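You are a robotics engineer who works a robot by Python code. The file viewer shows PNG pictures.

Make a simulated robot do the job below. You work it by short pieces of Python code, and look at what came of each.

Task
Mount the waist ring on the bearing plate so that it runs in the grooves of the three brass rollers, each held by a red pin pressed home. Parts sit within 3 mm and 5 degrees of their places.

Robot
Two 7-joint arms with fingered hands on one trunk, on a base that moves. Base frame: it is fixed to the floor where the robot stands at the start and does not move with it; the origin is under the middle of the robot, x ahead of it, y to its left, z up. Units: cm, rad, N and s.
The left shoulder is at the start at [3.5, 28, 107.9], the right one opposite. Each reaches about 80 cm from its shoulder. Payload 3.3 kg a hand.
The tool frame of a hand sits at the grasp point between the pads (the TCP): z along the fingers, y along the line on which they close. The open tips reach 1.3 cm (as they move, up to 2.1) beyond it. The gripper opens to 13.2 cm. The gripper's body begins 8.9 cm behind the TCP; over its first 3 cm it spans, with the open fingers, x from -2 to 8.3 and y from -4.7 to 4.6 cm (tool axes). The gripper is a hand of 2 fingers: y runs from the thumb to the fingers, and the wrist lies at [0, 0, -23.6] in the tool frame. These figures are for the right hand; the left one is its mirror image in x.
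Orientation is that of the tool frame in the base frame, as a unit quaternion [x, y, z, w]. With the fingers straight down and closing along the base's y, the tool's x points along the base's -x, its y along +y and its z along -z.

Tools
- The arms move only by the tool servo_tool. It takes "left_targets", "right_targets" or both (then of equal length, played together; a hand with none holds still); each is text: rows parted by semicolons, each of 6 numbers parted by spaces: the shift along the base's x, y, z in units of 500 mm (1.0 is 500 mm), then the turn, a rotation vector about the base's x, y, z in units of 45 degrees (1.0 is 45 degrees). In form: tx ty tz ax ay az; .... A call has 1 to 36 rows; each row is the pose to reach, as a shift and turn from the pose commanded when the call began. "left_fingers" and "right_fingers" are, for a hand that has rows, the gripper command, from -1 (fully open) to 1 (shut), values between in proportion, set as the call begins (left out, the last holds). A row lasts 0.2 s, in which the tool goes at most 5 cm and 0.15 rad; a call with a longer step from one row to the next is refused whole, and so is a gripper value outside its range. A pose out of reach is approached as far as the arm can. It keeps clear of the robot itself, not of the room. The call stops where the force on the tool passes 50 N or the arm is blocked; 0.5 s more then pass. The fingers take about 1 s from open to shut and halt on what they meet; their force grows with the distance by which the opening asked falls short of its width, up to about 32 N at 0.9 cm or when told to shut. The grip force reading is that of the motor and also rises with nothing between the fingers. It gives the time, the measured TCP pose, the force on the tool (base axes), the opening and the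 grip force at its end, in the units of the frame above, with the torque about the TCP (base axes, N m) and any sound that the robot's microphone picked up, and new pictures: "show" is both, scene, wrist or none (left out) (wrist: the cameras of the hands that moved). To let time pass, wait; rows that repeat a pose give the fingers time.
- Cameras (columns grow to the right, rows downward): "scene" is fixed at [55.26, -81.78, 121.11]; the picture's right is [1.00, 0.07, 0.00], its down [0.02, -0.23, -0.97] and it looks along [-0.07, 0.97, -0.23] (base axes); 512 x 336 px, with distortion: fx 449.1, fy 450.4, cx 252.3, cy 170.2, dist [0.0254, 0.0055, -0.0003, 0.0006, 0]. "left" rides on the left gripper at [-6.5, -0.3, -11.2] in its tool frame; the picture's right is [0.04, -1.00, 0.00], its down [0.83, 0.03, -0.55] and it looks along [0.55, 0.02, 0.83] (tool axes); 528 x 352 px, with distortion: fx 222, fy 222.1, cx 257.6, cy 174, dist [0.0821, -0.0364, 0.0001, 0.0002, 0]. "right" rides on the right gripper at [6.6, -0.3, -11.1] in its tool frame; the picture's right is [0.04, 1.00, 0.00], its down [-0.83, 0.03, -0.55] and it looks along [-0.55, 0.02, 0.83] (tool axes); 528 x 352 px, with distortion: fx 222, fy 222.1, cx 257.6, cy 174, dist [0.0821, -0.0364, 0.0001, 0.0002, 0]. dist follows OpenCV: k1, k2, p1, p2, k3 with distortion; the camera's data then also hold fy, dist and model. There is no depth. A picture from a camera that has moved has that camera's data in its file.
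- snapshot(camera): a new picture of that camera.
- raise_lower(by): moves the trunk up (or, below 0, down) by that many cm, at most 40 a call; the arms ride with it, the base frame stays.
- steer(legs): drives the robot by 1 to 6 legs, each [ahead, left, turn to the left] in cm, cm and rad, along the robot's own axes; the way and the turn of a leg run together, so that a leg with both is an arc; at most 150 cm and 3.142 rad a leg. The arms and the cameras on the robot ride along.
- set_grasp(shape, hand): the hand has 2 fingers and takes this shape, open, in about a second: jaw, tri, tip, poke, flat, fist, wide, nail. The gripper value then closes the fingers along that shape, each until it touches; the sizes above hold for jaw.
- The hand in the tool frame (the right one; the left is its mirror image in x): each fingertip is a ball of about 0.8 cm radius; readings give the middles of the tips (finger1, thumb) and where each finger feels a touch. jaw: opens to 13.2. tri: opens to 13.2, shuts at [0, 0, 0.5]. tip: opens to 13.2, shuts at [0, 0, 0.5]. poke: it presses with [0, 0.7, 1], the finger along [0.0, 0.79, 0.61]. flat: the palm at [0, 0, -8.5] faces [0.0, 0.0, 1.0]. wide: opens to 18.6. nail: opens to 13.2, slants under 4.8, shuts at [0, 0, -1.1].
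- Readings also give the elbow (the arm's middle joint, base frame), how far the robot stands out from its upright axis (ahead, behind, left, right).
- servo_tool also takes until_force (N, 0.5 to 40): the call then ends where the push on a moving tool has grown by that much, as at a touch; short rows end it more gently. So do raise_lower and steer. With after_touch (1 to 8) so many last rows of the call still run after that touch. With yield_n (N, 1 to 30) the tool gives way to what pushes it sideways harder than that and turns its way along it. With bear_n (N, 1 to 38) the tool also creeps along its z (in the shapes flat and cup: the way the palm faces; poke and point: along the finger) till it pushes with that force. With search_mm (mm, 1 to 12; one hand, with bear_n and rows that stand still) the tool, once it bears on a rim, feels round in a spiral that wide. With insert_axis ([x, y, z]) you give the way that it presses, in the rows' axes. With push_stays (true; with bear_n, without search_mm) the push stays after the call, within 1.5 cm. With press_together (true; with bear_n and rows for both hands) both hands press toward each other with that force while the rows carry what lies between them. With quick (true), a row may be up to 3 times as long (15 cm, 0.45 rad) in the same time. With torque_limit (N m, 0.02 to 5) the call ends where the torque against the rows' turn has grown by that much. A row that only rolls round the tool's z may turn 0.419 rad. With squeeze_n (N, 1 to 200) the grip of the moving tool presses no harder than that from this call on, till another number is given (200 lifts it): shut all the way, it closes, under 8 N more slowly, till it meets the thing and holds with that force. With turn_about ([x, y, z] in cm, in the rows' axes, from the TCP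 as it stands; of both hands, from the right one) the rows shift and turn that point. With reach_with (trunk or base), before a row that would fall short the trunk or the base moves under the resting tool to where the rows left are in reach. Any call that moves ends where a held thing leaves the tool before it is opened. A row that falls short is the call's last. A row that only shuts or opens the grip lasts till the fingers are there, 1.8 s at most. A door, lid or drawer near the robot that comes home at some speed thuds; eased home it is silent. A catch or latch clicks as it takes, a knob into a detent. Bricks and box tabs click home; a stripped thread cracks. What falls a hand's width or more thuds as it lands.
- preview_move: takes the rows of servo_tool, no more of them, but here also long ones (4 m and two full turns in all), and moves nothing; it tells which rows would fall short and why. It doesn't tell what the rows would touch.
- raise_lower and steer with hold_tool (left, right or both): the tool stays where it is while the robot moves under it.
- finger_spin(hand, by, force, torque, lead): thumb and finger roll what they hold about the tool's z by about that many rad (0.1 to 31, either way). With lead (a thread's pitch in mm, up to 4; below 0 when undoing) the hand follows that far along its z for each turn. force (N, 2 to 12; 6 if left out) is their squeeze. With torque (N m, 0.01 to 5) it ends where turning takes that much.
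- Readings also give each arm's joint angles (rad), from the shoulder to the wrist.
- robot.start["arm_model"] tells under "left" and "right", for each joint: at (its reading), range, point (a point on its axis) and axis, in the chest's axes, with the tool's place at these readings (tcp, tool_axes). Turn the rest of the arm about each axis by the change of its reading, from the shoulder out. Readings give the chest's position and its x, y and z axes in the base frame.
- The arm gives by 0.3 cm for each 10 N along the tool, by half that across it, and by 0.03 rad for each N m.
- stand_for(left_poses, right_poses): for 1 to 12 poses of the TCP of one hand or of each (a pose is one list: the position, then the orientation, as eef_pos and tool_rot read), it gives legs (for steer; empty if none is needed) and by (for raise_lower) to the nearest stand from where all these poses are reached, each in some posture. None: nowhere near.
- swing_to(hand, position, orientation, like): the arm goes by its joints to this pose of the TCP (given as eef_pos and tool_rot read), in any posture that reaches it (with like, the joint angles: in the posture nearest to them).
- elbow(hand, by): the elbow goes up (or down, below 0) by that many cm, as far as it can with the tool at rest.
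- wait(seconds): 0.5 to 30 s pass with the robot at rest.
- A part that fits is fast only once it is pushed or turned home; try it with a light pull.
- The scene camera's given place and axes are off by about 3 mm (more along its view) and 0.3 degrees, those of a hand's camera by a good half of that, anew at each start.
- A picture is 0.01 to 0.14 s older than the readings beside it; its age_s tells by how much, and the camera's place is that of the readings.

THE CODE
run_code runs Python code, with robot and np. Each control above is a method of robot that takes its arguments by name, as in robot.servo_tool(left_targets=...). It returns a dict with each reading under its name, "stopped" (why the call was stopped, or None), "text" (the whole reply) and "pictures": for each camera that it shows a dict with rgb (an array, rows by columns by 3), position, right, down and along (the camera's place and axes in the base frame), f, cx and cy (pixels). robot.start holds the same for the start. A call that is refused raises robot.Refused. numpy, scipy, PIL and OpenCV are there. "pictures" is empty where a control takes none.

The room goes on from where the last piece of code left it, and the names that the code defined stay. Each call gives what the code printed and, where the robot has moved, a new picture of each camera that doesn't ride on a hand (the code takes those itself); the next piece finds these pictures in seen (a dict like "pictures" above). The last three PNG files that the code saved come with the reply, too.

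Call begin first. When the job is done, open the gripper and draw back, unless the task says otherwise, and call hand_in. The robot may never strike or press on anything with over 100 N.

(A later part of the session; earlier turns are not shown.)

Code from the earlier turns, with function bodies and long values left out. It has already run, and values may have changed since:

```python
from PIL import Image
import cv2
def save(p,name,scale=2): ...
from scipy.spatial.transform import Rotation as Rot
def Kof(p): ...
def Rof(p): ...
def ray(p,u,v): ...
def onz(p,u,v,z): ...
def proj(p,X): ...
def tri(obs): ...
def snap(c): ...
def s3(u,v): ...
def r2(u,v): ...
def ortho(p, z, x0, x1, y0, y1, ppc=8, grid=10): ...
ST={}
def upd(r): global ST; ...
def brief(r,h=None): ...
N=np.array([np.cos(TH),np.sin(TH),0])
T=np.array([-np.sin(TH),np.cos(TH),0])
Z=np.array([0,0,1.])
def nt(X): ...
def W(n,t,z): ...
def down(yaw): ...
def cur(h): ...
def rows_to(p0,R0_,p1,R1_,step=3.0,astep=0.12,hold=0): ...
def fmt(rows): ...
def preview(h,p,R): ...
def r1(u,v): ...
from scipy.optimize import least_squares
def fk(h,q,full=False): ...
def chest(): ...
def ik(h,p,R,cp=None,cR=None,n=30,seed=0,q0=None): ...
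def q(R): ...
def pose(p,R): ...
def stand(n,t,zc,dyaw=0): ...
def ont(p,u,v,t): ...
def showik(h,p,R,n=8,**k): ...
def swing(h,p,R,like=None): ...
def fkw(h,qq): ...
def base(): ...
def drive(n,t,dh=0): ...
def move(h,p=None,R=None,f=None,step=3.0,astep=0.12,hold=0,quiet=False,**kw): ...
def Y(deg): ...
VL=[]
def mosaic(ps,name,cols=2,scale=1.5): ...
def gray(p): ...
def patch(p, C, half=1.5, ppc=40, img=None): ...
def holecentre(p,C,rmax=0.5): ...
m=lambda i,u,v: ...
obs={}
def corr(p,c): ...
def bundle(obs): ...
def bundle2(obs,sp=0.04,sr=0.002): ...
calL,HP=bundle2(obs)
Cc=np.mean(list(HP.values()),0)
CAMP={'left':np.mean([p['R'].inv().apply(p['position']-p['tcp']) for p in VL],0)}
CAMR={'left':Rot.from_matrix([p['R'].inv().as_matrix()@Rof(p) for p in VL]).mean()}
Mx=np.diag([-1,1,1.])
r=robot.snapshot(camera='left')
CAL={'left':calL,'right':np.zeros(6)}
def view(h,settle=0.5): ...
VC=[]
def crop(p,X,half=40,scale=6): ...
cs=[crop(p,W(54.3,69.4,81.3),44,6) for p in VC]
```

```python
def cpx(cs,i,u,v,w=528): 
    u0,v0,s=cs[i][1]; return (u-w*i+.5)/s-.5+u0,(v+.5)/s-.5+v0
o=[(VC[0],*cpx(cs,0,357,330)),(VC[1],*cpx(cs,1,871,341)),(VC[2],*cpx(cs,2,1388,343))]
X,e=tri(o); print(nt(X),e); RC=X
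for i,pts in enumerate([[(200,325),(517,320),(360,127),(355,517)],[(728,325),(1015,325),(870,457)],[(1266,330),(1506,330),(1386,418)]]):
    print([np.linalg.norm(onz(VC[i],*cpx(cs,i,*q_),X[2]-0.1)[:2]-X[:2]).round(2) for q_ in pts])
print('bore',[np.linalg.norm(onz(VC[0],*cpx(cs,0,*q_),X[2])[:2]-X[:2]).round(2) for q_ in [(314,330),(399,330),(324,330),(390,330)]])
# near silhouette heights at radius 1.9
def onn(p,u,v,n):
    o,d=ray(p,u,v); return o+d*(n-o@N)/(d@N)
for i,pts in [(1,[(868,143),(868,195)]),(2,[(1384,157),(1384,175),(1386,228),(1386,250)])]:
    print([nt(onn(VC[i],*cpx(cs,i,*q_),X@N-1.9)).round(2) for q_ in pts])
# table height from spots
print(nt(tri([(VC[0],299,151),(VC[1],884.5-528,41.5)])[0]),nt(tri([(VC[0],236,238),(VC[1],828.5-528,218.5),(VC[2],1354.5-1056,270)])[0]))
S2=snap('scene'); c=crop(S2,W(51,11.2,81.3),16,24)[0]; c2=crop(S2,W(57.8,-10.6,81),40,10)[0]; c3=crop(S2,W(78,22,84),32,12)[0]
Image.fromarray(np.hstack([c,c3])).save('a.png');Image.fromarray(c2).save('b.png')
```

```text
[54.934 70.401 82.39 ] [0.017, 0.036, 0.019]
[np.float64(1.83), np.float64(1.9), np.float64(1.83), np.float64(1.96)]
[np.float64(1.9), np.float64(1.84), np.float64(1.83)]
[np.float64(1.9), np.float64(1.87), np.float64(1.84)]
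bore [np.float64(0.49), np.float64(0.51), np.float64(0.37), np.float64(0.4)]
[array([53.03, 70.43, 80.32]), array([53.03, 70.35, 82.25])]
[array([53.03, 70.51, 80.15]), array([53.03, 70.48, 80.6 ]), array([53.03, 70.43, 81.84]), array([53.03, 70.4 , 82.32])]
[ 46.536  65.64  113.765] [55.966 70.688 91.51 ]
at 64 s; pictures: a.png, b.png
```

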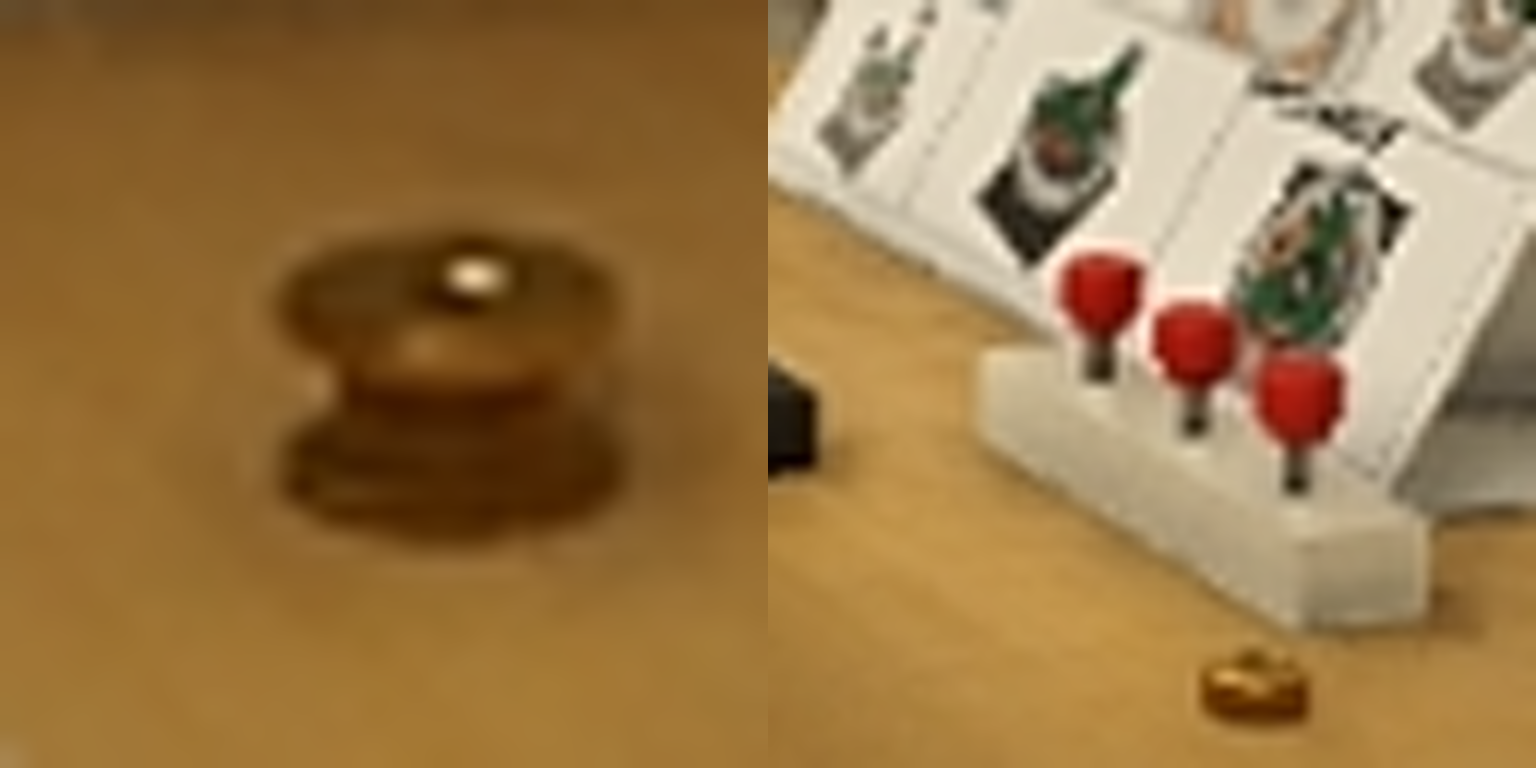

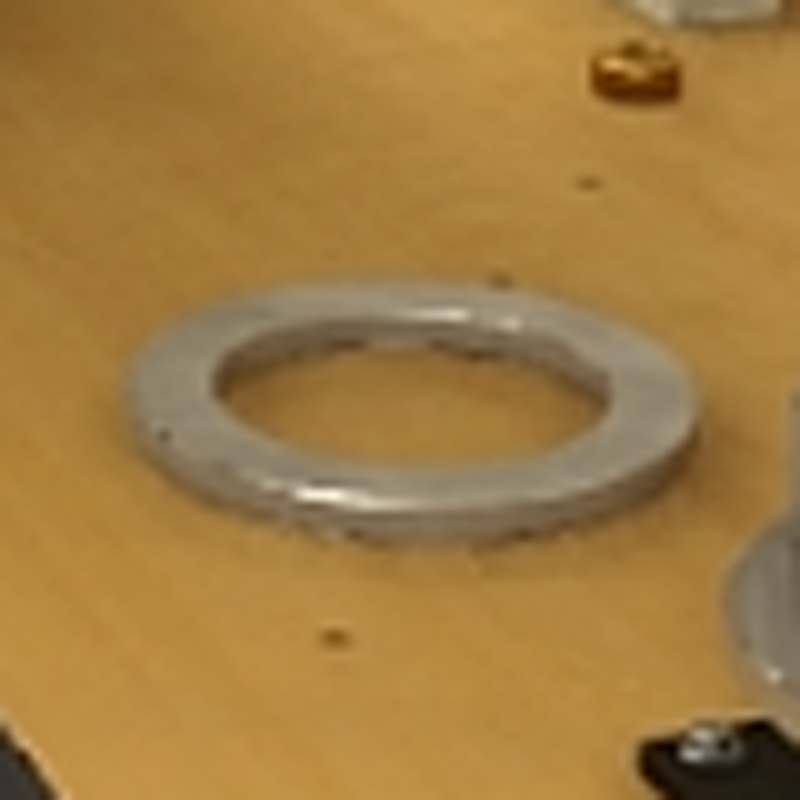

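```python
move('left',W(50,62,100),Y(180))
VR=[]
for n_,t_,z_,yw in [(60,-10.6,98,0),(56,-10.6,88,0),(46,-10.6,86,0)]:
    move('right',W(n_,t_,z_),Y(yw)); VR.append(view('right'))
mosaic(VR,'a.png',2,1.5)
c=crop(VR[2],W(55,-10.6,80.5),90,6); Image.fromarray(c[0]).save('b.png'); print(c[1])
# pad fit
from scipy.ndimage import map_coordinates
def edgepts(p,C,R,dr=0.8,sign=-1,n=72,img=None,thr=8):
    g=gray(p) if img is None else img; out=[]
    for a in np.linspace(0,2*np.pi,n,endpoint=False):
        rr=np.linspace(R-dr,R+dr,81); d=np.cos(a)*N+np.sin(a)*T
        uv=proj(p,np.array(C)+rr[:,None]*d)
        if uv.min()<1 or uv[:,0].max()>g.shape[1]-2 or uv[:,1].max()>g.shape[0]-2: continue
        v=map_coordinates(g,[uv[:,1],uv[:,0]],order=3); dv=sign*np.gradient(v); i=np.argmax(dv[2:-2])+2
        if sign*(v[min(80,i+8)]-v[max(0,i-8)])>thr: out.append(uv[i])
    return np.array(out)
def onzs(p,uv,z):
    n=cv2.undistortPoints(np.array(uv,float).reshape(-1,1,2),Kof(p),np.array(p['dist']))[:,0]
    d=np.c_[n,np.ones(len(n))]@Rof(p).T; o=np.array(p['position']); return o+d*((z-o[2])/d[:,2])[:,None]
def fitcirc(data,C,R,fixz=False,fixR=False):
    def f(x):
        z=C[2] if fixz else x[2]; r_=R if fixR else x[3]
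        return np.r_[np.concatenate([np.linalg.norm(onzs(p,uv,z)[:,:2]-x[:2],axis=1)-r_ for p,uv in data]),1e-3*(x[2]-C[2]),1e-3*(x[3]-R)]
    o=least_squares(f,np.r_[C,R],loss='cauchy',f_scale=0.04); return o.x[:3],o.x[3],np.median(np.abs(o.fun))
VLc=[corr(p,calL) for p in VL]
data=[(p,edgepts(p,Cc+0.7*Z,5.5,thr=60)) for p in VLc]
C,Rr,e=fitcirc(data,Cc+0.7*Z,5.5); print('pad',nt(C),Rr,e); PAD=C
```

```text
left nt [ 50.292  62.011 100.25 ] err [0.292 0.011 0.25 ] rerr 0.007 F [ 0.3 -0.9  0.8] w 13.19 g 0.0 stop None
right nt [ 60.123 -10.606  98.17 ] err [ 0.123 -0.006  0.17 ] rerr 0.004 F [ 0.1 -0.4  0.2] w 13.18 g 0.0 stop None
right nt [ 55.87  -10.486  87.85 ] err [-0.13   0.114 -0.15 ] rerr 0.005 F [-1.2  0.2  1. ] w 13.18 g 0.1 stop None
right nt [ 46.    -10.794  85.98 ] err [-0.    -0.194 -0.02 ] rerr 0.005 F [-0.3  0.5 -0.4] w 13.18 g 0.1 stop None
(165, 120, 6)
pad [60.883 40.676 82.491] 5.641659879388665 0.05039720990547014
at 72 s; pictures: scene, a.png, b.png
```

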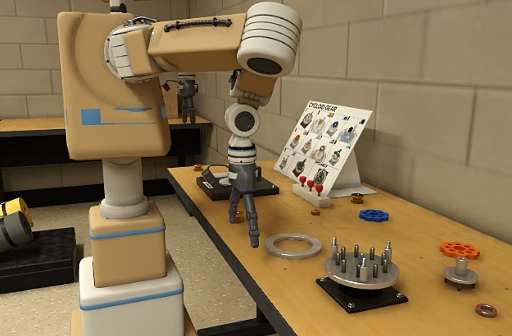

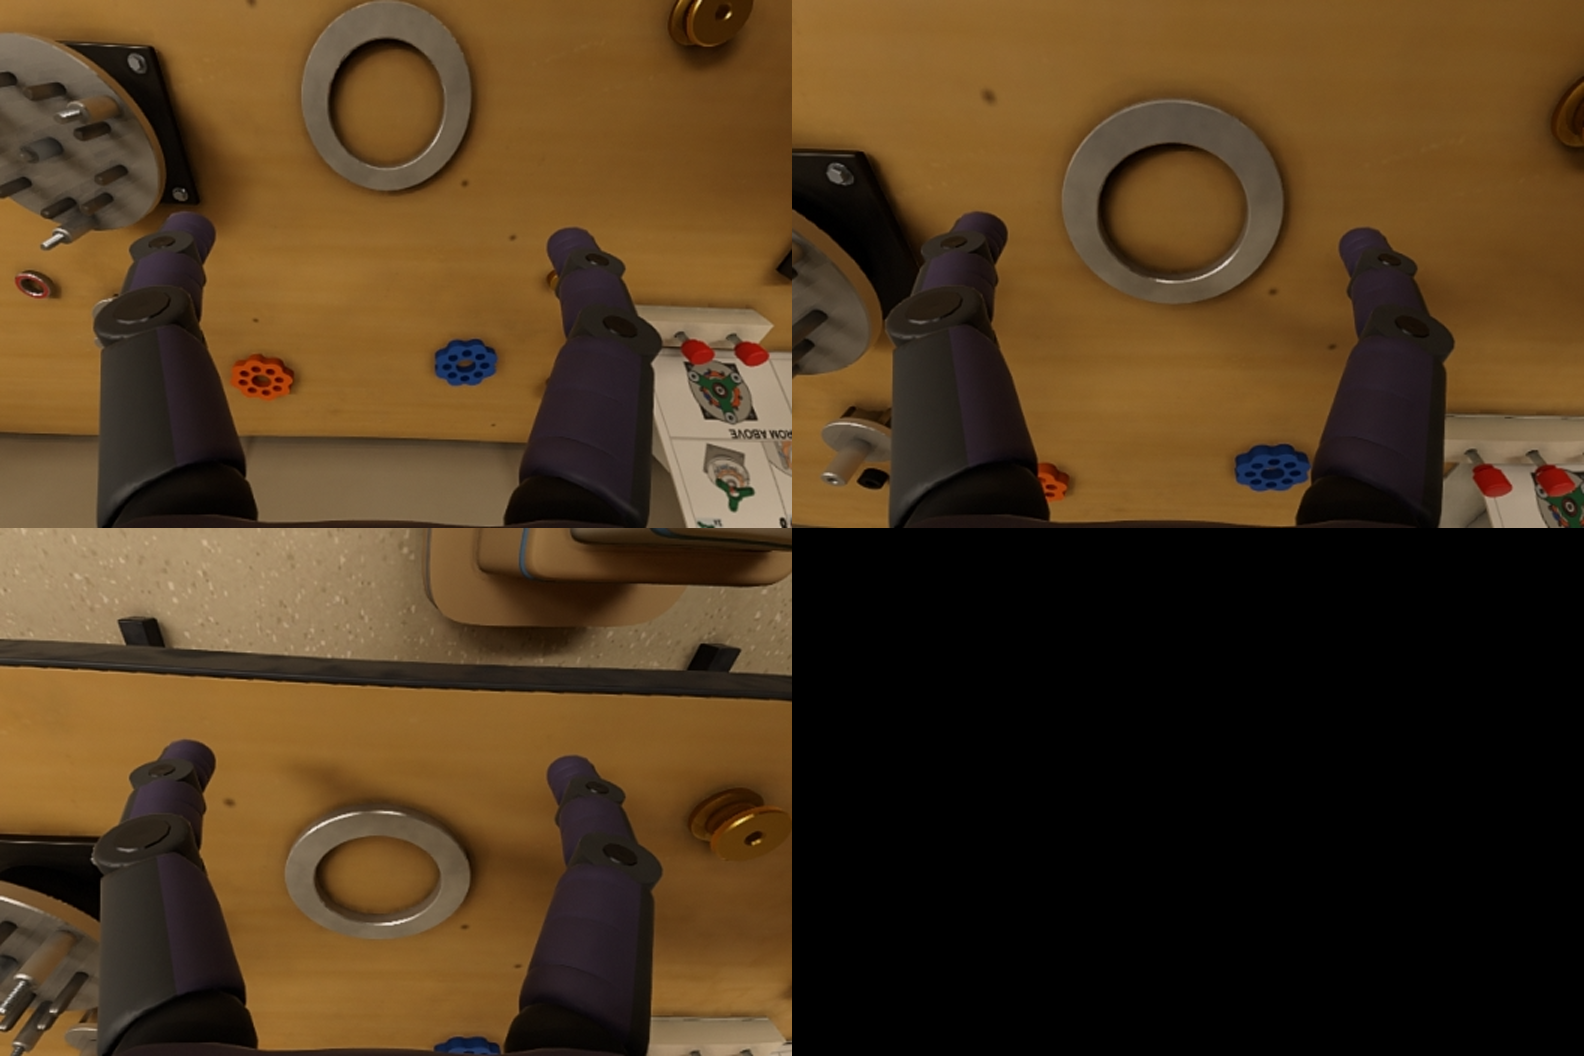

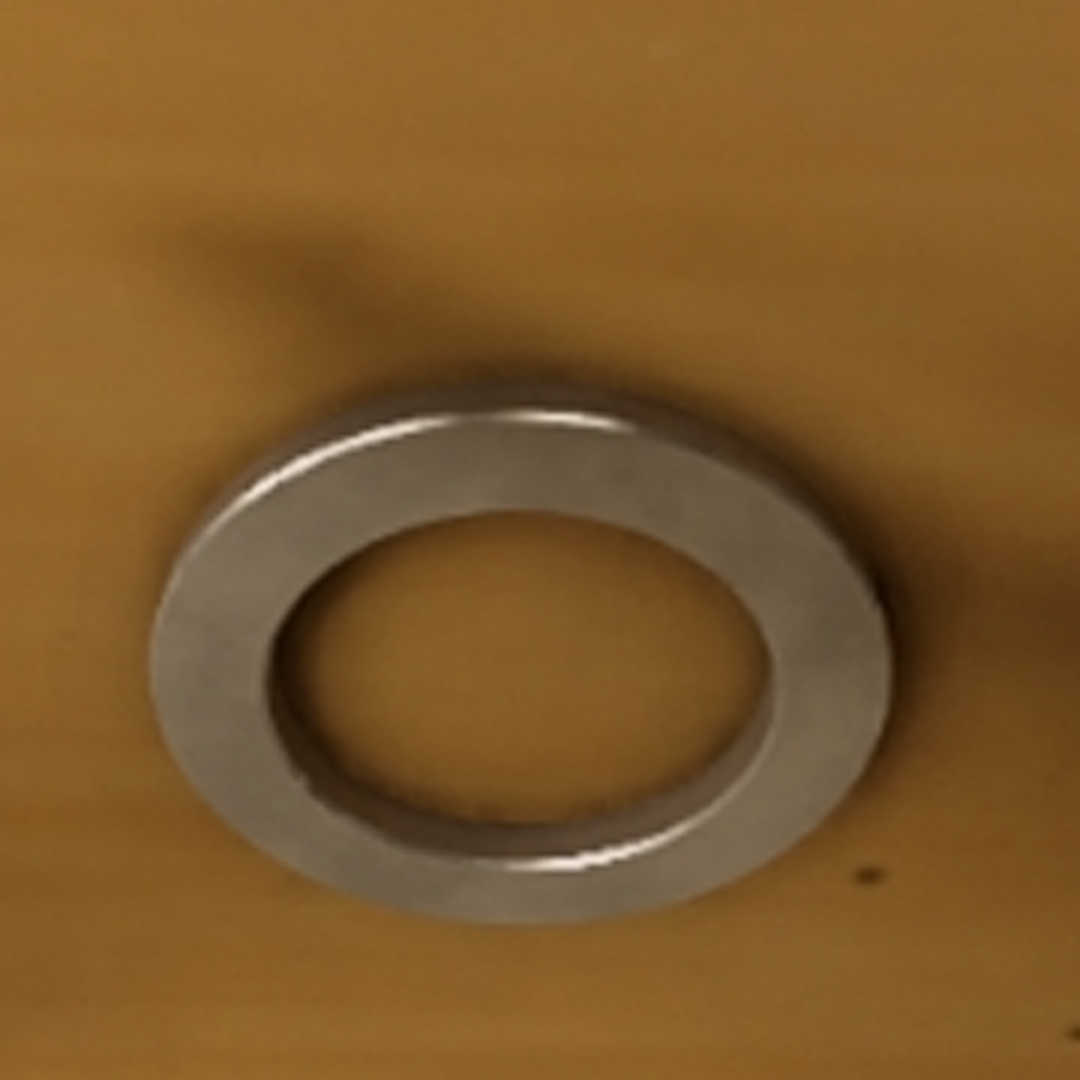

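```python
def sat(p):
    a=np.asarray(p['rgb']).astype(np.float32); return 255*(a[...,2]+2)/(a[...,0]+4)
C0=W(57.8,-10.6,81)
for it in range(2):
    do=[];di=[]
    for p in VR:
        e=edgepts(p,C0,6.5,0.8,-1,img=sat(p),thr=40); P=onzs(p,e,C0[2]); far=((P-C0)[:,:2]*(P-p['position'])[:,:2]).sum(1)>0; do.append((p,e[far]))
        e=edgepts(p,C0,4.5,0.8,1,img=sat(p),thr=40); P=onzs(p,e,C0[2]); far=((P-C0)[:,:2]*(P-p['position'])[:,:2]).sum(1)<0; di.append((p,e[far]))
    a=fitcirc(do,C0,6.5); b=fitcirc(di,C0,4.5); C0=a[0]
    print(nt(a[0]),a[1:],nt(b[0]),b[1:])
sp=tri([(VR[0],(465+.5)/1.5-.5,(183+.5)/1.5-.5),(VR[1],(1273-792+.5)/1.5-.5,(291+.5)/1.5-.5),(VR[2],(465+.5)/1.5-.5,(927-528+.5)/1.5-.5)]); print('spot',nt(sp[0]),sp[1])
for u,v in [(530,826),(530,866),(525,380),(525,414)]:
    uv=((u+.5)/6-.5+165,(v+.5)/6-.5+120); print(nt(onn(VR[2],*uv,C0@N+(4.5 if v>600 else -6.5))))
r=upd(robot.set_grasp(shape='nail',hand='right')); print(r['right_fingertips'],r['right_width'])
for f in [0,0.5,0.7]:
    r=move('right',f=f,hold=5); print(f,r['right_fingertips'],r['right_width'])
S=snap('scene'); c=crop(S,cur('right')[0]+5*Z,50,10); Image.fromarray(c[0]).save('a.png'); save(snap('right'),'b.png')
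```

```text
[ 58.007 -10.79   81.343] (np.float64(6.4266483910577445), np.float64(0.07142488587701834)) [ 57.989 -10.764  81.347] (np.float64(4.406595790187449), np.float64(0.025164594795551665))
[ 58.032 -10.799  81.308] (np.float64(6.448113758427112), np.float64(0.07513134144265798)) [ 57.967 -10.766  81.343] (np.float64(4.383459290658516), np.float64(0.023036767026943572))
spot [63.856 -3.522 80.396] [0.168, 0.157, 0.066]
[ 62.532 -10.513  80.5  ]
[ 62.532 -10.497  81.376]
[ 51.532 -10.949  80.665]
[ 51.532 -10.931  81.524]
[[-0.01, 7.37, 0.59], [-0.02, -7.44, 0.52]] 13.18
right nt [ 45.99  -10.768  86.01 ] err [0. 0. 0.] rerr 0.000 F [ 0.6 -0.2 -0.1] w 6.6 g 0.0 stop None
0 [[-0.01, 4.15, 0.11], [0.01, -4.15, 0.07]] 6.6
right nt [ 45.99  -10.768  86.01 ] err [0. 0. 0.] rerr 0.000 F [0.2 0.  0.3] w 3.24 g 0.0 stop None
0.5 [[-0.02, 2.4, -1.02], [-0.06, -2.45, -1.12]] 3.24
right nt [ 45.99  -10.768  86.01 ] err [0. 0. 0.] rerr 0.000 F [ 0.9  0.7 -0.4] w 1.92 g 0.0 stop None
0.7 [[-0.05, 1.75, -1.11], [0.01, -1.81, -1.12]] 1.92
at 79 s; pictures: scene, a.png, b.png
```

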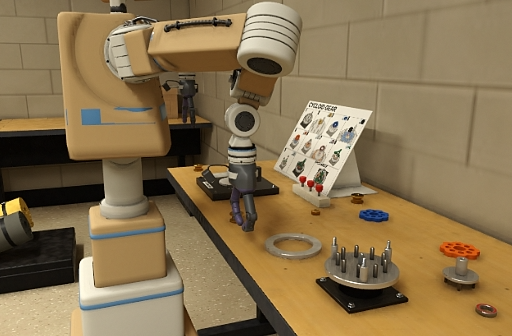

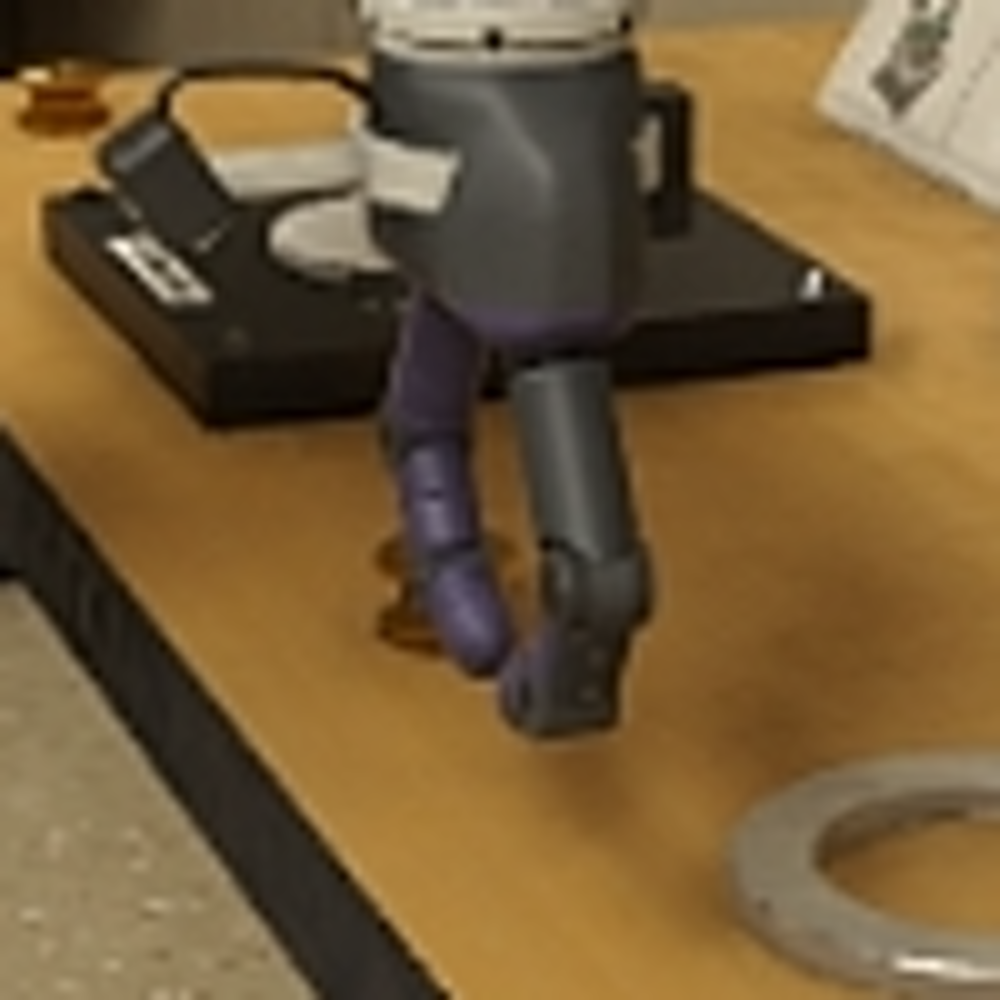

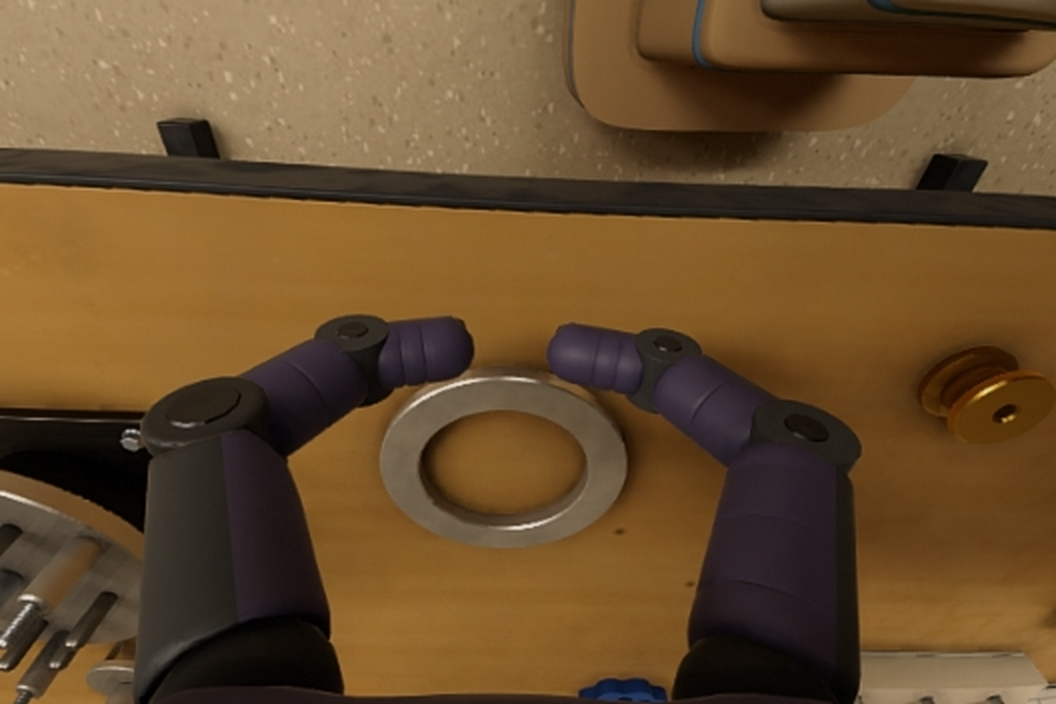

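```python
ims=[]
for sh,fs in [('wide',[-0.6,-0.4]),('jaw',[0.4,0.7]),('tip',[0.4,0.7])]:
    r=upd(robot.set_grasp(shape=sh,hand='right'))
    for f in fs:
        r=move('right',f=f,hold=5,quiet=True); print(sh,f,r['right_fingertips'],r['right_width']); ims.append(snap('right'))
mosaic(ims,'a.png',2,1.5)
```

```text
wide -0.6 [[0.0, 8.15, 0.13], [0.1, -8.37, -0.03]] 14.64
wide -0.4 [[0.09, 7.21, 0.77], [0.01, -7.46, 0.4]] 12.96
jaw 0.4 [[0.04, 2.74, 0.54], [0.01, -2.79, 0.42]] 4.0
jaw 0.7 [[-0.05, 1.78, 0.48], [-0.04, -1.75, 0.48]] 1.83
tip 0.4 [[0.02, 2.7, 0.57], [0.03, -2.8, 0.51]] 3.86
tip 0.7 [[0.0, 1.84, 0.51], [-0.02, -1.87, 0.52]] 1.94
at 97 s; pictures: scene, a.png
```

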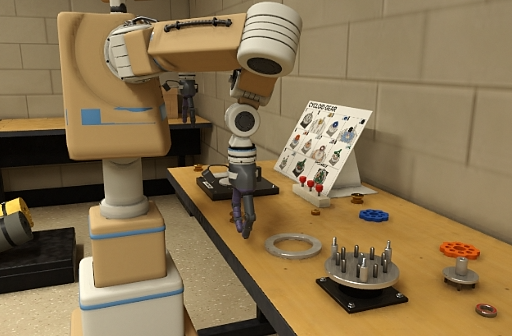

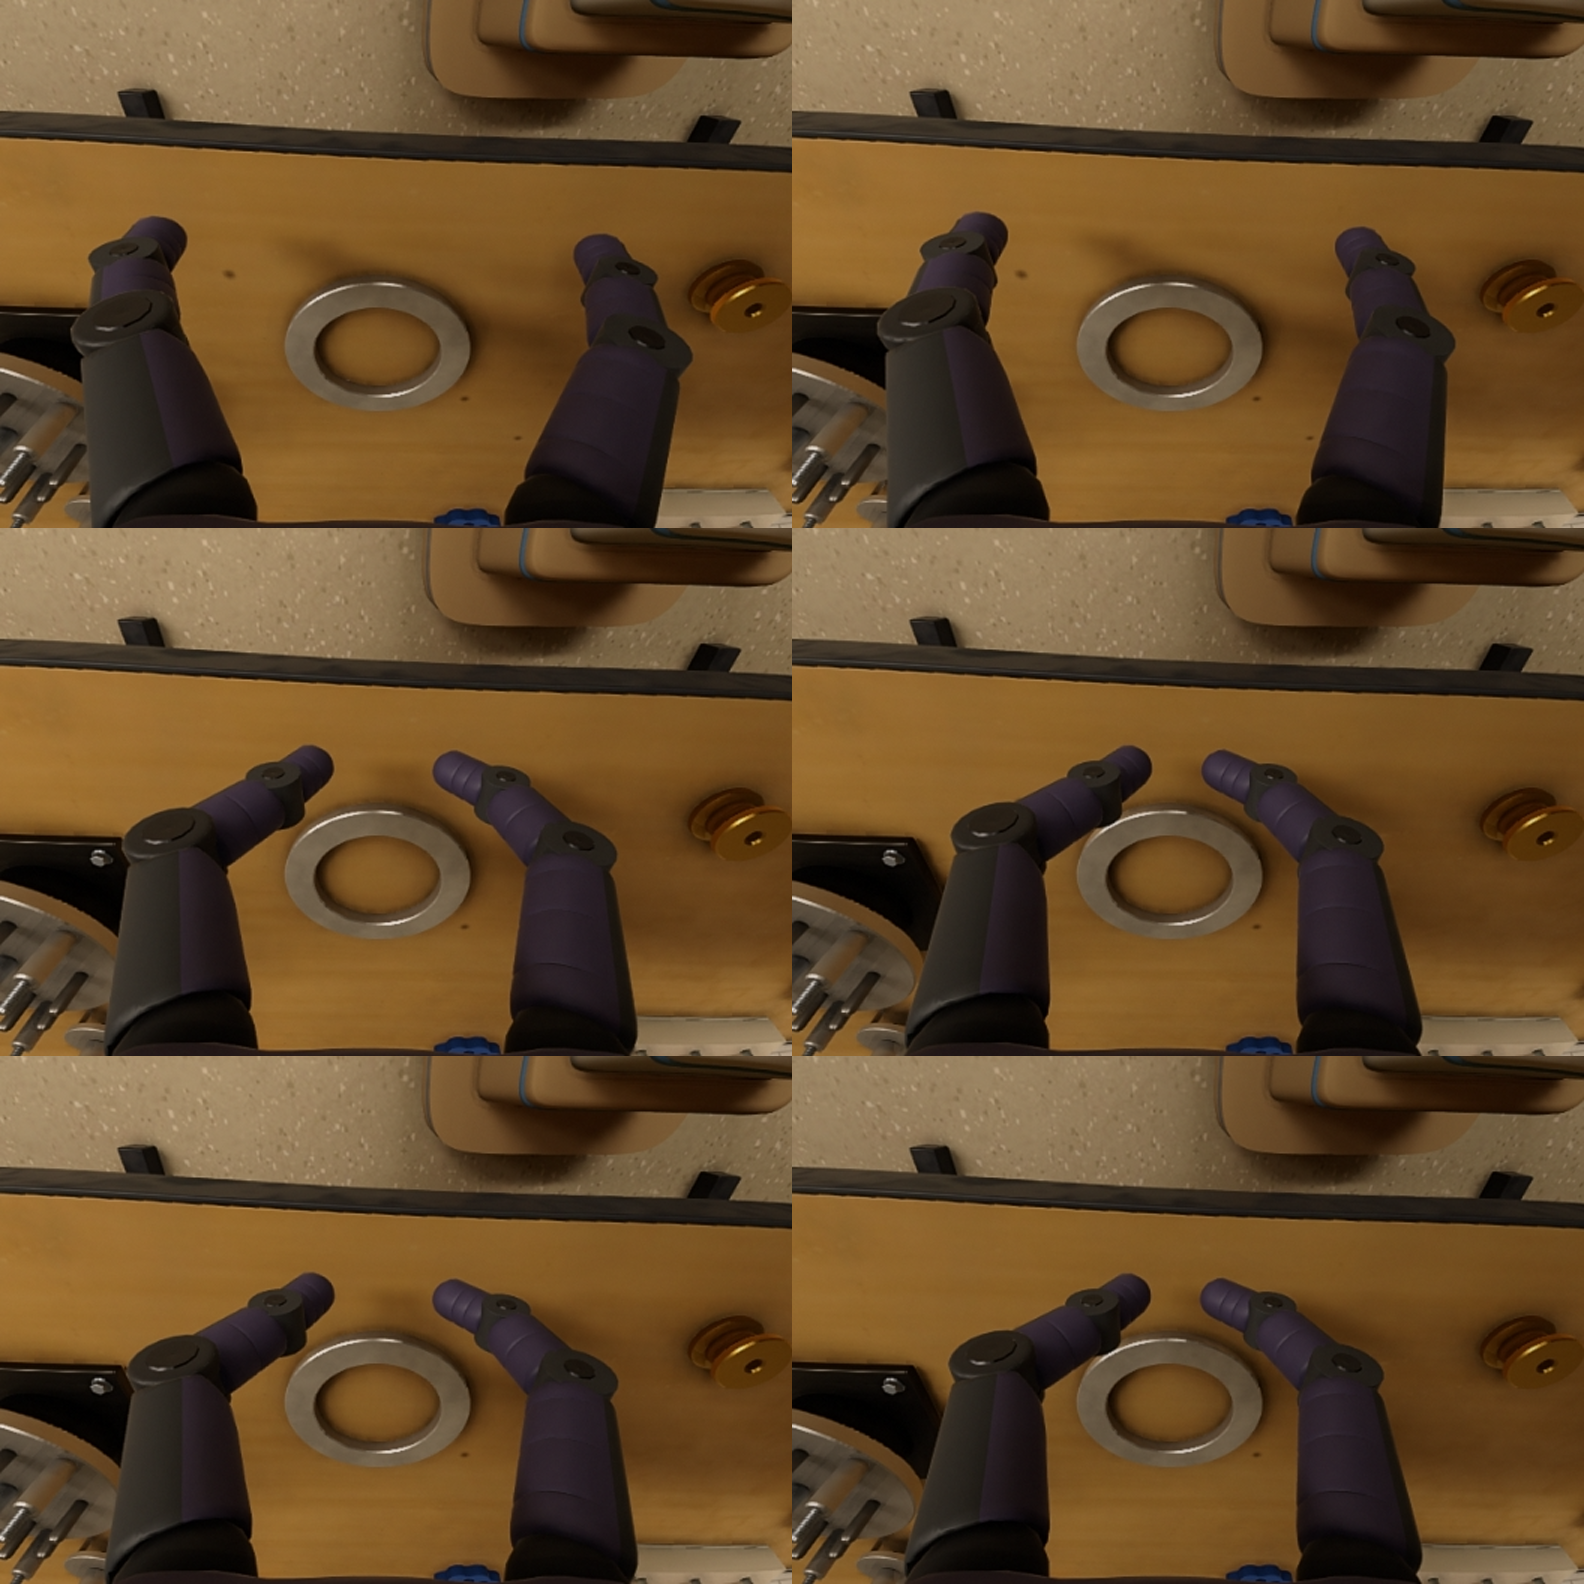

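```python
upd(robot.set_grasp(shape='jaw',hand='right'))
move('right',W(50,-10,106),Y(0))
for tt in [-8,-14]:
    cp,cR=stand(24,tt,122.8)
    for tgt in [W(58,-10.8,81.3),W(60.9,40.7,84)]:
        print(tt,nt(tgt)); showik('left',tgt,Y(180),n=3,cp=cp,cR=cR,q0=np.array(ST['left_joint angles']))
```

```text
right nt [ 46.981 -10.489  89.62 ] err [ -3.019  -0.489 -16.38 ] rerr 0.006 F [-0.1 -0.3  0.1] w 13.11 g 0.1 stop None
-8 [ 58.  -10.8  81.3]
left 0.05 [1.54, -0.35, -1.97, 1.15, -1.19, 0.06, 1.53] [53.0, 7.0, 119.0]
-8 [60.9 40.7 84. ]
left 0.28 [1.65, 1.11, -1.96, 1.49, -1.19, 0.04, 0.39] [43.0, 45.0, 122.0]
-14 [ 58.  -10.8  81.3]
left 0.26 [1.59, -0.14, -2.01, 1.45, -1.14, 0.0, 1.6] [56.0, 7.0, 120.0]
-14 [60.9 40.7 84. ]
left 0.27 [1.62, 1.13, -1.94, 1.25, -1.2, 0.11, 0.15] [42.0, 39.0, 122.0]
at 99 s; pictures: scene
```

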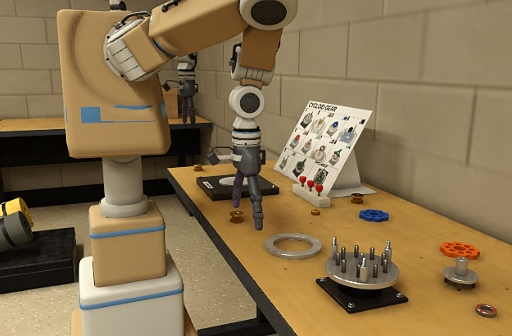

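```python
print(ST['text']); preview('right',W(55,-15,106),Y(0))
```

```text
time_s: 98.8
left_eef_pos: [20.33, 77.05, 100.15]
left_tool_rot: [0.978, 0.209, 0.001, 0.001]
left_contact_force: [0.2, 1.2, -0.2]
left_moment: [-0.01, -0.01, 0.0]
left_width: 13.19
left_grasp_force: 0.0
left_shape: jaw
left_fingertips: [[0.0, 7.45, 0.51], [0.0, -7.52, 0.54]]
left_joint angles: [2.424, 1.18, -2.224, 2.33, -1.468, 0.302, 1.049]
left_elbow: [0.9, 84.02, 131.77]
right_eef_pos: [47.16, 9.65, 89.62]
right_tool_rot: [-0.209, 0.978, 0.003, -0.001]
right_contact_force: [0.0, -0.3, 0.1]
right_moment: [0.0, 0.01, -0.02]
right_width: 13.11
right_grasp_force: 0.1
right_shape: jaw
right_fingertips: [[0.05, 7.34, 0.54], [-0.01, -7.42, 0.53]]
right_joint angles: [2.159, 0.871, -2.557, 2.515, -0.96, -0.18, 1.424]
right_elbow: [51.84, -6.45, 131.99]
right hand out of reach, approached as far as the arm can: row 2 (row 2: joint 3, 4 at its end (1 is at the shoulder); short by 2.0 cm and 0.0 rad)
right joints allow a turn about the tool's z of: [1.571, -4.363]
trunk travel left (down, up): [-51.1, 25.0]
robot x, y, heading: [12.2, 29.87, 0.435]
stands out: [31.9, 30.9, 61.0, 56.5]
chest position: [13.11, 30.14, 122.97]
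chest axes: [[0.9053, 0.4243, -0.0196], [-0.4244, 0.9055, -0.0001], [0.0177, 0.0084, 0.9998]]
every row is in reach
right fingertips at the last pose, as now bent (base frame): [[53.4, 15.4, 105.6], [59.5, 1.9, 105.6]]
at 99 s; pictures: scene
```

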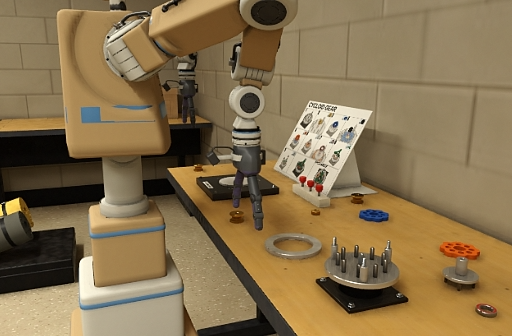

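```python
def cur(h):
    p=robot.snapshot(camera=h)['pictures'][h]
    R=Rot.from_matrix(Rof(p))*CAMR[h].inv(); return np.array(p['position'])-R.apply(CAMP[h]),R
def extra(r):
    return [l for l in r['text'].split('\n') if not l.startswith(('time_s','left_','right_','trunk travel','robot x','stands out','chest ')) and 'joints allow' not in l]
def servo(h,rows,f=None,**kw):
    k={h+'_targets':fmt(rows)}
    if f is not None: k[h+'_fingers']=float(f)
    r=upd(robot.servo_tool(**k,**kw)); ex=extra(r)
    if ex: print('  !!',ex)
    return r
def rep(h,r=None,p=None,R=None):
    r=r or ST; p1,R1_=cur(h)
    print(h,'nt',nt(p1).round(2),('err %s'%nt(p1-np.array(p)).round(2)) if p is not None else '',('rerr %.3f'%(R1_*R.inv()).magnitude()) if R is not None else '','F',nt(r[h+'_contact_force']).round(1),'w',r[h+'_width'],'g',r[h+'_grasp_force'],'stop',r['stopped'])
def move(h,p=None,R=None,f=None,step=3.0,astep=0.12,hold=0,quiet=False,**kw):
    p0,R0_=cur(h)
    if p is None: p=p0
    if R is None: R=R0_
    rows=rows_to(p0,R0_,p,R,step,astep,hold)
    assert len(rows)<=36,len(rows)
    r=servo(h,rows,f,**kw)
    if not quiet or r['stopped']: rep(h,r,p,R)
    return r
def shift(h,d,step=1.0,hold=0,f=None,quiet=False,**kw):
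    r=servo(h,rows_to(np.zeros(3),Rot.identity(),d,Rot.identity(),step,0.1,hold),f,**kw)
    if not quiet or r['stopped']: rep(h,r)
    return r
def grip(h,f,n=5,**kw):
    r=servo(h,[np.zeros(6)]*n,f,**kw); rep(h,r); print('  tips',r[h+'_fingertips'],[ (k,v) for k,v in r.items() if 'touch' in k]); return r
def fine(h,p,R,tol=0.05,n=3):
    for i in range(n):
        p1,R1_=cur(h)
        if np.linalg.norm(p1-p)<tol and (R1_*R.inv()).magnitude()<0.006: break
        move(h,p,R,hold=1,quiet=True)
    rep(h,None,p,R)
move('right',W(53,-24,108),Y(0))
move('left',W(58,52,104),Y(180))
print(ST['left_joint angles'],ST['right_joint angles'])
drive(24,-14)
print(ST['text'])
```

```text
!! ['right hand out of reach, approached as far as the arm can: row 7 (row 7: joint 3, 5 at its end (1 is at the shoulder); short by 2.9 cm and 0.0 rad)']
right nt [ 51.79 -20.86 103.54] err [-1.21  3.14 -4.46] rerr 0.006 F [0.2 1.  0.2] w 13.11 g 0.0 stop None
left nt [ 57.95  52.28 103.78] err [-0.05  0.28 -0.22] rerr 0.004 F [ 0.1  0.7 -0.2] w 13.19 g 0.1 stop None
[2.339, 0.698, -2.152, 2.049, -1.265, 0.463, 1.239] [2.763, 1.159, -2.531, 2.203, -1.484, 0.405, 0.866]
base [ 24.076 -14.937   0.018] None
time_s: 106.3
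left_eef_pos: [47.46, 38.01, 103.85]
left_tool_rot: [0.978, 0.209, -0.002, -0.002]
left_contact_force: [0.1, 1.4, 0.4]
left_moment: [0.02, -0.01, 0.0]
left_width: 13.19
left_grasp_force: 0.1
left_shape: jaw
left_fingertips: [[0.0, 7.45, 0.51], [0.0, -7.52, 0.54]]
left_joint angles: [2.339, 0.696, -2.152, 2.049, -1.265, 0.463, 1.239]
left_elbow: [28.18, 45.94, 138.44]
right_eef_pos: [71.66, -31.25, 103.49]
right_tool_rot: [-0.21, 0.978, -0.002, 0.0]
right_contact_force: [0.1, 0.4, -0.4]
right_moment: [0.01, 0.01, 0.0]
right_width: 13.11
right_grasp_force: 0.0
right_shape: jaw
right_fingertips: [[0.05, 7.34, 0.54], [-0.01, -7.42, 0.53]]
right_joint angles: [2.763, 1.159, -2.531, 2.201, -1.484, 0.405, 0.866]
right_elbow: [59.61, -48.39, 134.33]
trunk travel left (down, up): [-51.1, 25.0]
robot x, y, heading: [28.08, -3.78, 0.439]
stands out: [39.5, 30.8, 51.9, 61.6]
chest position: [29.11, -3.42, 122.98]
chest axes: [[0.9057, 0.4234, -0.0201], [-0.4235, 0.9059, 0.0011], [0.0187, 0.0075, 0.9998]]
at 106 s; pictures: scene
```

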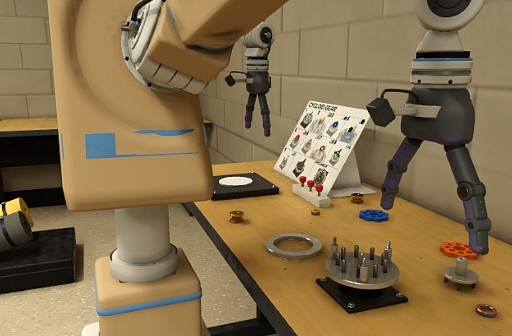

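```python
upd(robot.set_grasp(shape='wide',hand='left'))
move('left',W(58,-10.8,96),Y(180),f=-0.7); V1=view('left'); print(ST['left_joint angles'])
move('left',W(57,-10.8,87),Y(180)); V2=view('left'); print(ST['left_joint angles'],ST['left_fingertips'])
def fitring(ps,C0,Ro=6.5,Ri=4.45,fixz=True):
    C0=np.array(C0,float)
    for it in range(3):
        do=[];di=[]
        for p in ps:
            e=edgepts(p,C0,Ro,0.7,-1,img=sat(p),thr=35); P=onzs(p,e,C0[2]); far=((P-C0)[:,:2]*(P-p['position'])[:,:2]).sum(1)>0; do.append((p,e[far]))
            e=edgepts(p,C0,Ri,0.7,1,img=sat(p),thr=35); P=onzs(p,e,C0[2]); far=((P-C0)[:,:2]*(P-p['position'])[:,:2]).sum(1)<0; di.append((p,e[far]))
        def f(x):
            z=C0[2] if fixz else x[2]
            return np.concatenate([np.linalg.norm(onzs(p,uv,z)[:,:2]-x[:2],axis=1)-x[3] for p,uv in do if len(uv)]+[np.linalg.norm(onzs(p,uv,z)[:,:2]-x[:2],axis=1)-x[4] for p,uv in di if len(uv)]+[[1e-3*(x[2]-C0[2])]])
        o=least_squares(f,np.r_[C0,Ro,Ri],loss='cauchy',f_scale=0.04); C0=o.x[:3]
    print('ring',nt(C0),o.x[3:],np.median(np.abs(o.fun)),len(o.fun)); return C0
RG=fitring([V1,V2],W(58,-10.8,81),fixz=False)
fitring([V1],RG);fitring([V2],RG)
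mosaic([V1,V2],'a.png')
```

```text
left nt [ 57.99 -11.29  95.96] err [-0.01 -0.49 -0.04] rerr 0.004 F [ 0.1 -0.6 -0.8] w 15.67 g 0.0 stop None
[2.005, -0.103, -1.943, 1.679, -1.11, 0.367, 1.773]
left nt [ 57.22 -10.44  87.07] err [0.22 0.36 0.07] rerr 0.003 F [-0.5  0.2 -0.5] w 15.66 g 0.1 stop None
[1.81, -0.134, -2.082, 1.667, -1.011, 0.162, 1.777] [[0.02, 8.72, -0.32], [-0.03, -8.79, -0.28]]
ring [ 57.998 -10.59   81.107] [6.429 4.389] 0.030201893785308798 169
ring [ 57.974 -10.666  81.107] [6.448 4.381] 0.016445657987742557 87
ring [ 58.014 -10.554  81.107] [6.419 4.397] 0.0066677275785904655 83
at 112 s; pictures: scene, a.png
```

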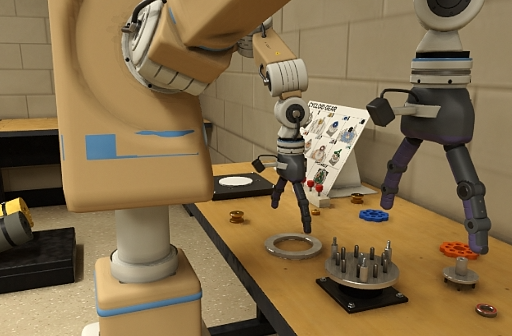

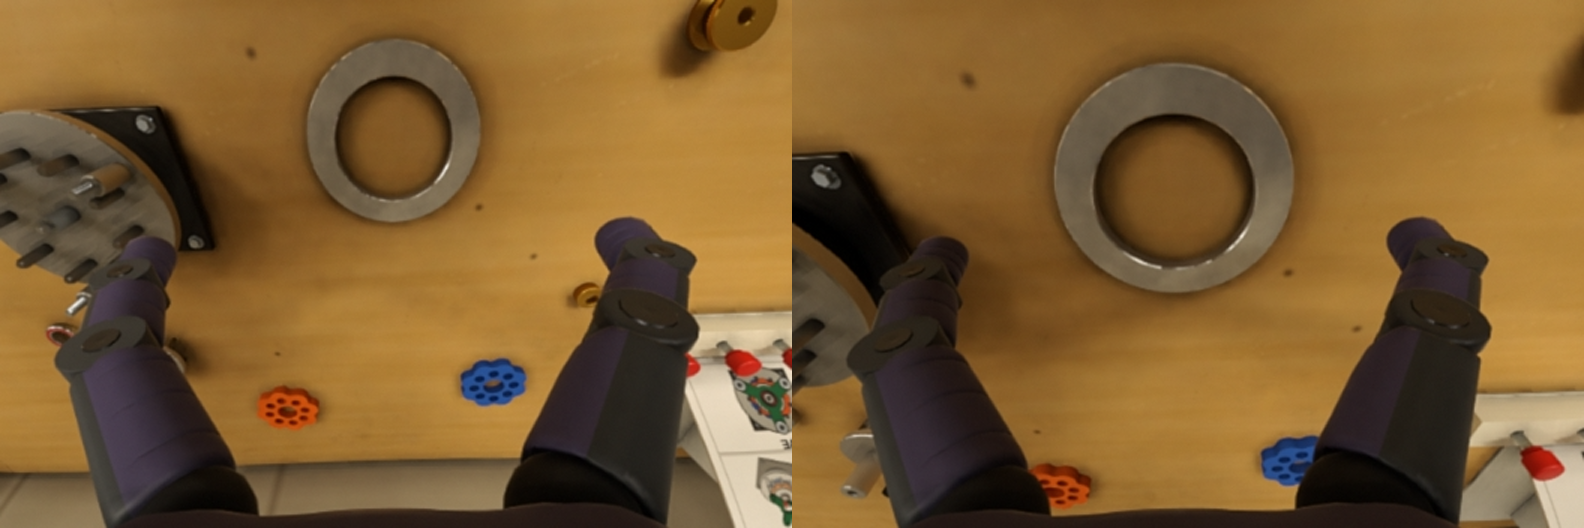

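```python
RG=W(58.0,-10.58,81.05)
grip('left',-0.52)
move('left',RG+2.2*Z,Y(180)); fine('left',RG+2.2*Z,Y(180))
V=view('left'); c=fitring([V],RG); print('rel',nt(c-V['tcp']))
shift('left',-2.6*Z,step=0.2,until_force=3)
V=view('left'); rep('left'); print(ST['text']); save(V,'a.png')
```

```text
left nt [ 57.23 -10.44  87.13]   F [-0.2 -0.5  0.6] w 13.71 g 0.1 stop None
  tips [[0.06, 7.85, 0.31], [0.02, -7.93, 0.26]] []
left nt [ 57.89 -10.59  82.95] err [-0.11 -0.01 -0.3 ] rerr 0.004 F [-0.1  0.3  0.5] w 13.71 g 0.0 stop None
left nt [ 57.93 -10.59  83.52] err [-0.07 -0.01  0.27] rerr 0.003 F [-0.3 -0.3  0.4] w 13.71 g 0.0 stop None
ring [ 57.97  -10.566  81.05 ] [6.473 4.44 ] 0.008432959863119649 87
rel [ 0.021 -0.    -2.474]
  !! ["stopped in row 13 (left hand): the force on the tool changed by as much as was asked; the commanded pose now lies on the row's line, as far along as the tool got"]
left nt [ 57.94 -10.58  80.94]   F [-0.7  0.8  2.4] w 13.75 g 0.1 stop stopped in row 13 (left hand): the force on the tool changed by as much as was asked; the commanded pose now lies on the row's line, as far along as the tool got
left nt [ 58.02 -10.63  80.87]   F [-0.   0.7  1.5] w 13.89 g 0.0 stop None
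time_s: 125.2
left_eef_pos: [57.15, 14.25, 81.05]
left_tool_rot: [0.978, 0.21, 0.0, 0.0]
left_contact_force: [-0.3, 0.6, 1.5]
left_mean force: [-0.47, 0.45, 2.16]
left_moment: [-0.04, -0.03, -0.04]
left_width: 13.89
left_grasp_force: 0.0
left_shape: wide
left_fingertips: [[0.03, 7.95, 0.31], [0.02, -7.93, 0.26]]
left_touch: [[0.01, 7.89, 0.99], [0.01, -7.83, 1.03]]
left_joint angles: [1.62, -0.166, -2.142, 1.484, -0.998, 0.073, 1.648]
left_elbow: [47.31, 28.25, 122.43]
right_eef_pos: [71.71, -31.37, 103.4]
right_tool_rot: [-0.21, 0.978, -0.003, 0.0]
right_contact_force: [0.7, 0.2, -0.5]
right_mean force: [-0.14, -0.04, 0.24]
right_moment: [-0.02, 0.01, -0.01]
right_width: 13.11
right_grasp_force: 0.1
right_shape: jaw
right_fingertips: [[0.05, 7.34, 0.54], [-0.01, -7.42, 0.53]]
right_joint angles: [2.768, 1.154, -2.532, 2.204, -1.48, 0.41, 0.871]
right_elbow: [59.91, -48.51, 134.15]
trunk travel left (down, up): [-51.1, 25.0]
robot x, y, heading: [28.07, -3.75, 0.439]
stands out: [37.6, 30.8, 33.8, 61.7]
chest position: [29.07, -3.48, 122.95]
chest axes: [[0.9056, 0.4235, -0.0205], [-0.4236, 0.9059, 0.002], [0.0194, 0.0068, 0.9998]]
at 125 s; pictures: scene, a.png
```

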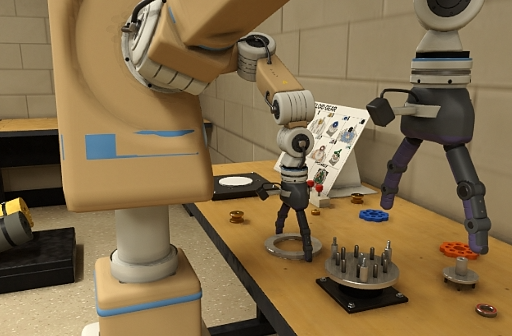

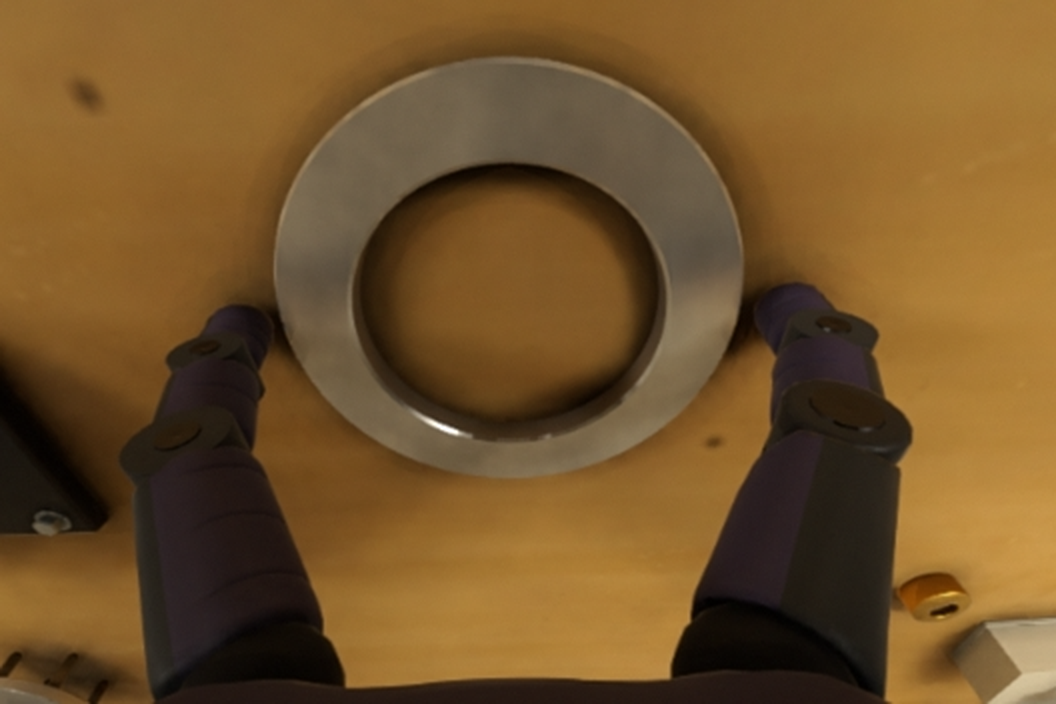

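```python
grip('left',1,n=6,squeeze_n=15,bear_n=2)
print(ST.get('left_touch'))
shift('left',1.5*Z,step=0.4)
V=view('left',1.0); print(ST['left_mean force'],ST['left_moment'],ST.get('left_touch'),ST['left_width'],ST['left_fingertips']); save(V,'a.png')
c=fitring([V],V['tcp']-0.4*Z); print('rel',V['R'].inv().apply(c-V['tcp']))
S=snap('scene'); Image.fromarray(crop(S,RG+2*Z,50,10)[0]).save('b.png')
```

```text
left nt [ 58.02 -10.71  81.22]   F [-0.  -1.   5.3] w 12.39 g 15.3 stop None
  tips [[-0.02, 6.89, 0.52], [-0.01, -7.22, 0.51]] [('left_touch', [[-0.04, 6.58, 0.58], [-0.06, -6.61, 0.38]])]
[[-0.04, 6.58, 0.58], [-0.06, -6.61, 0.38]]
left nt [ 57.91 -10.66  82.58]   F [-0.3  0.3 -1.5] w 12.38 g 15.3 stop None
[0.0, -0.03, -1.76] [-0.01, -0.01, -0.02] [[-0.03, 6.29, 0.39], [0.02, -6.6, 0.44]] 12.38 [[-0.01, 6.82, 0.54], [-0.01, -7.22, 0.51]]
ring [ 57.982 -10.461  82.16 ] [6.51  4.454] 0.008739176290584183 81
rel [ 0.072 -0.186  0.4  ]
at 129 s; pictures: scene, a.png, b.png
```

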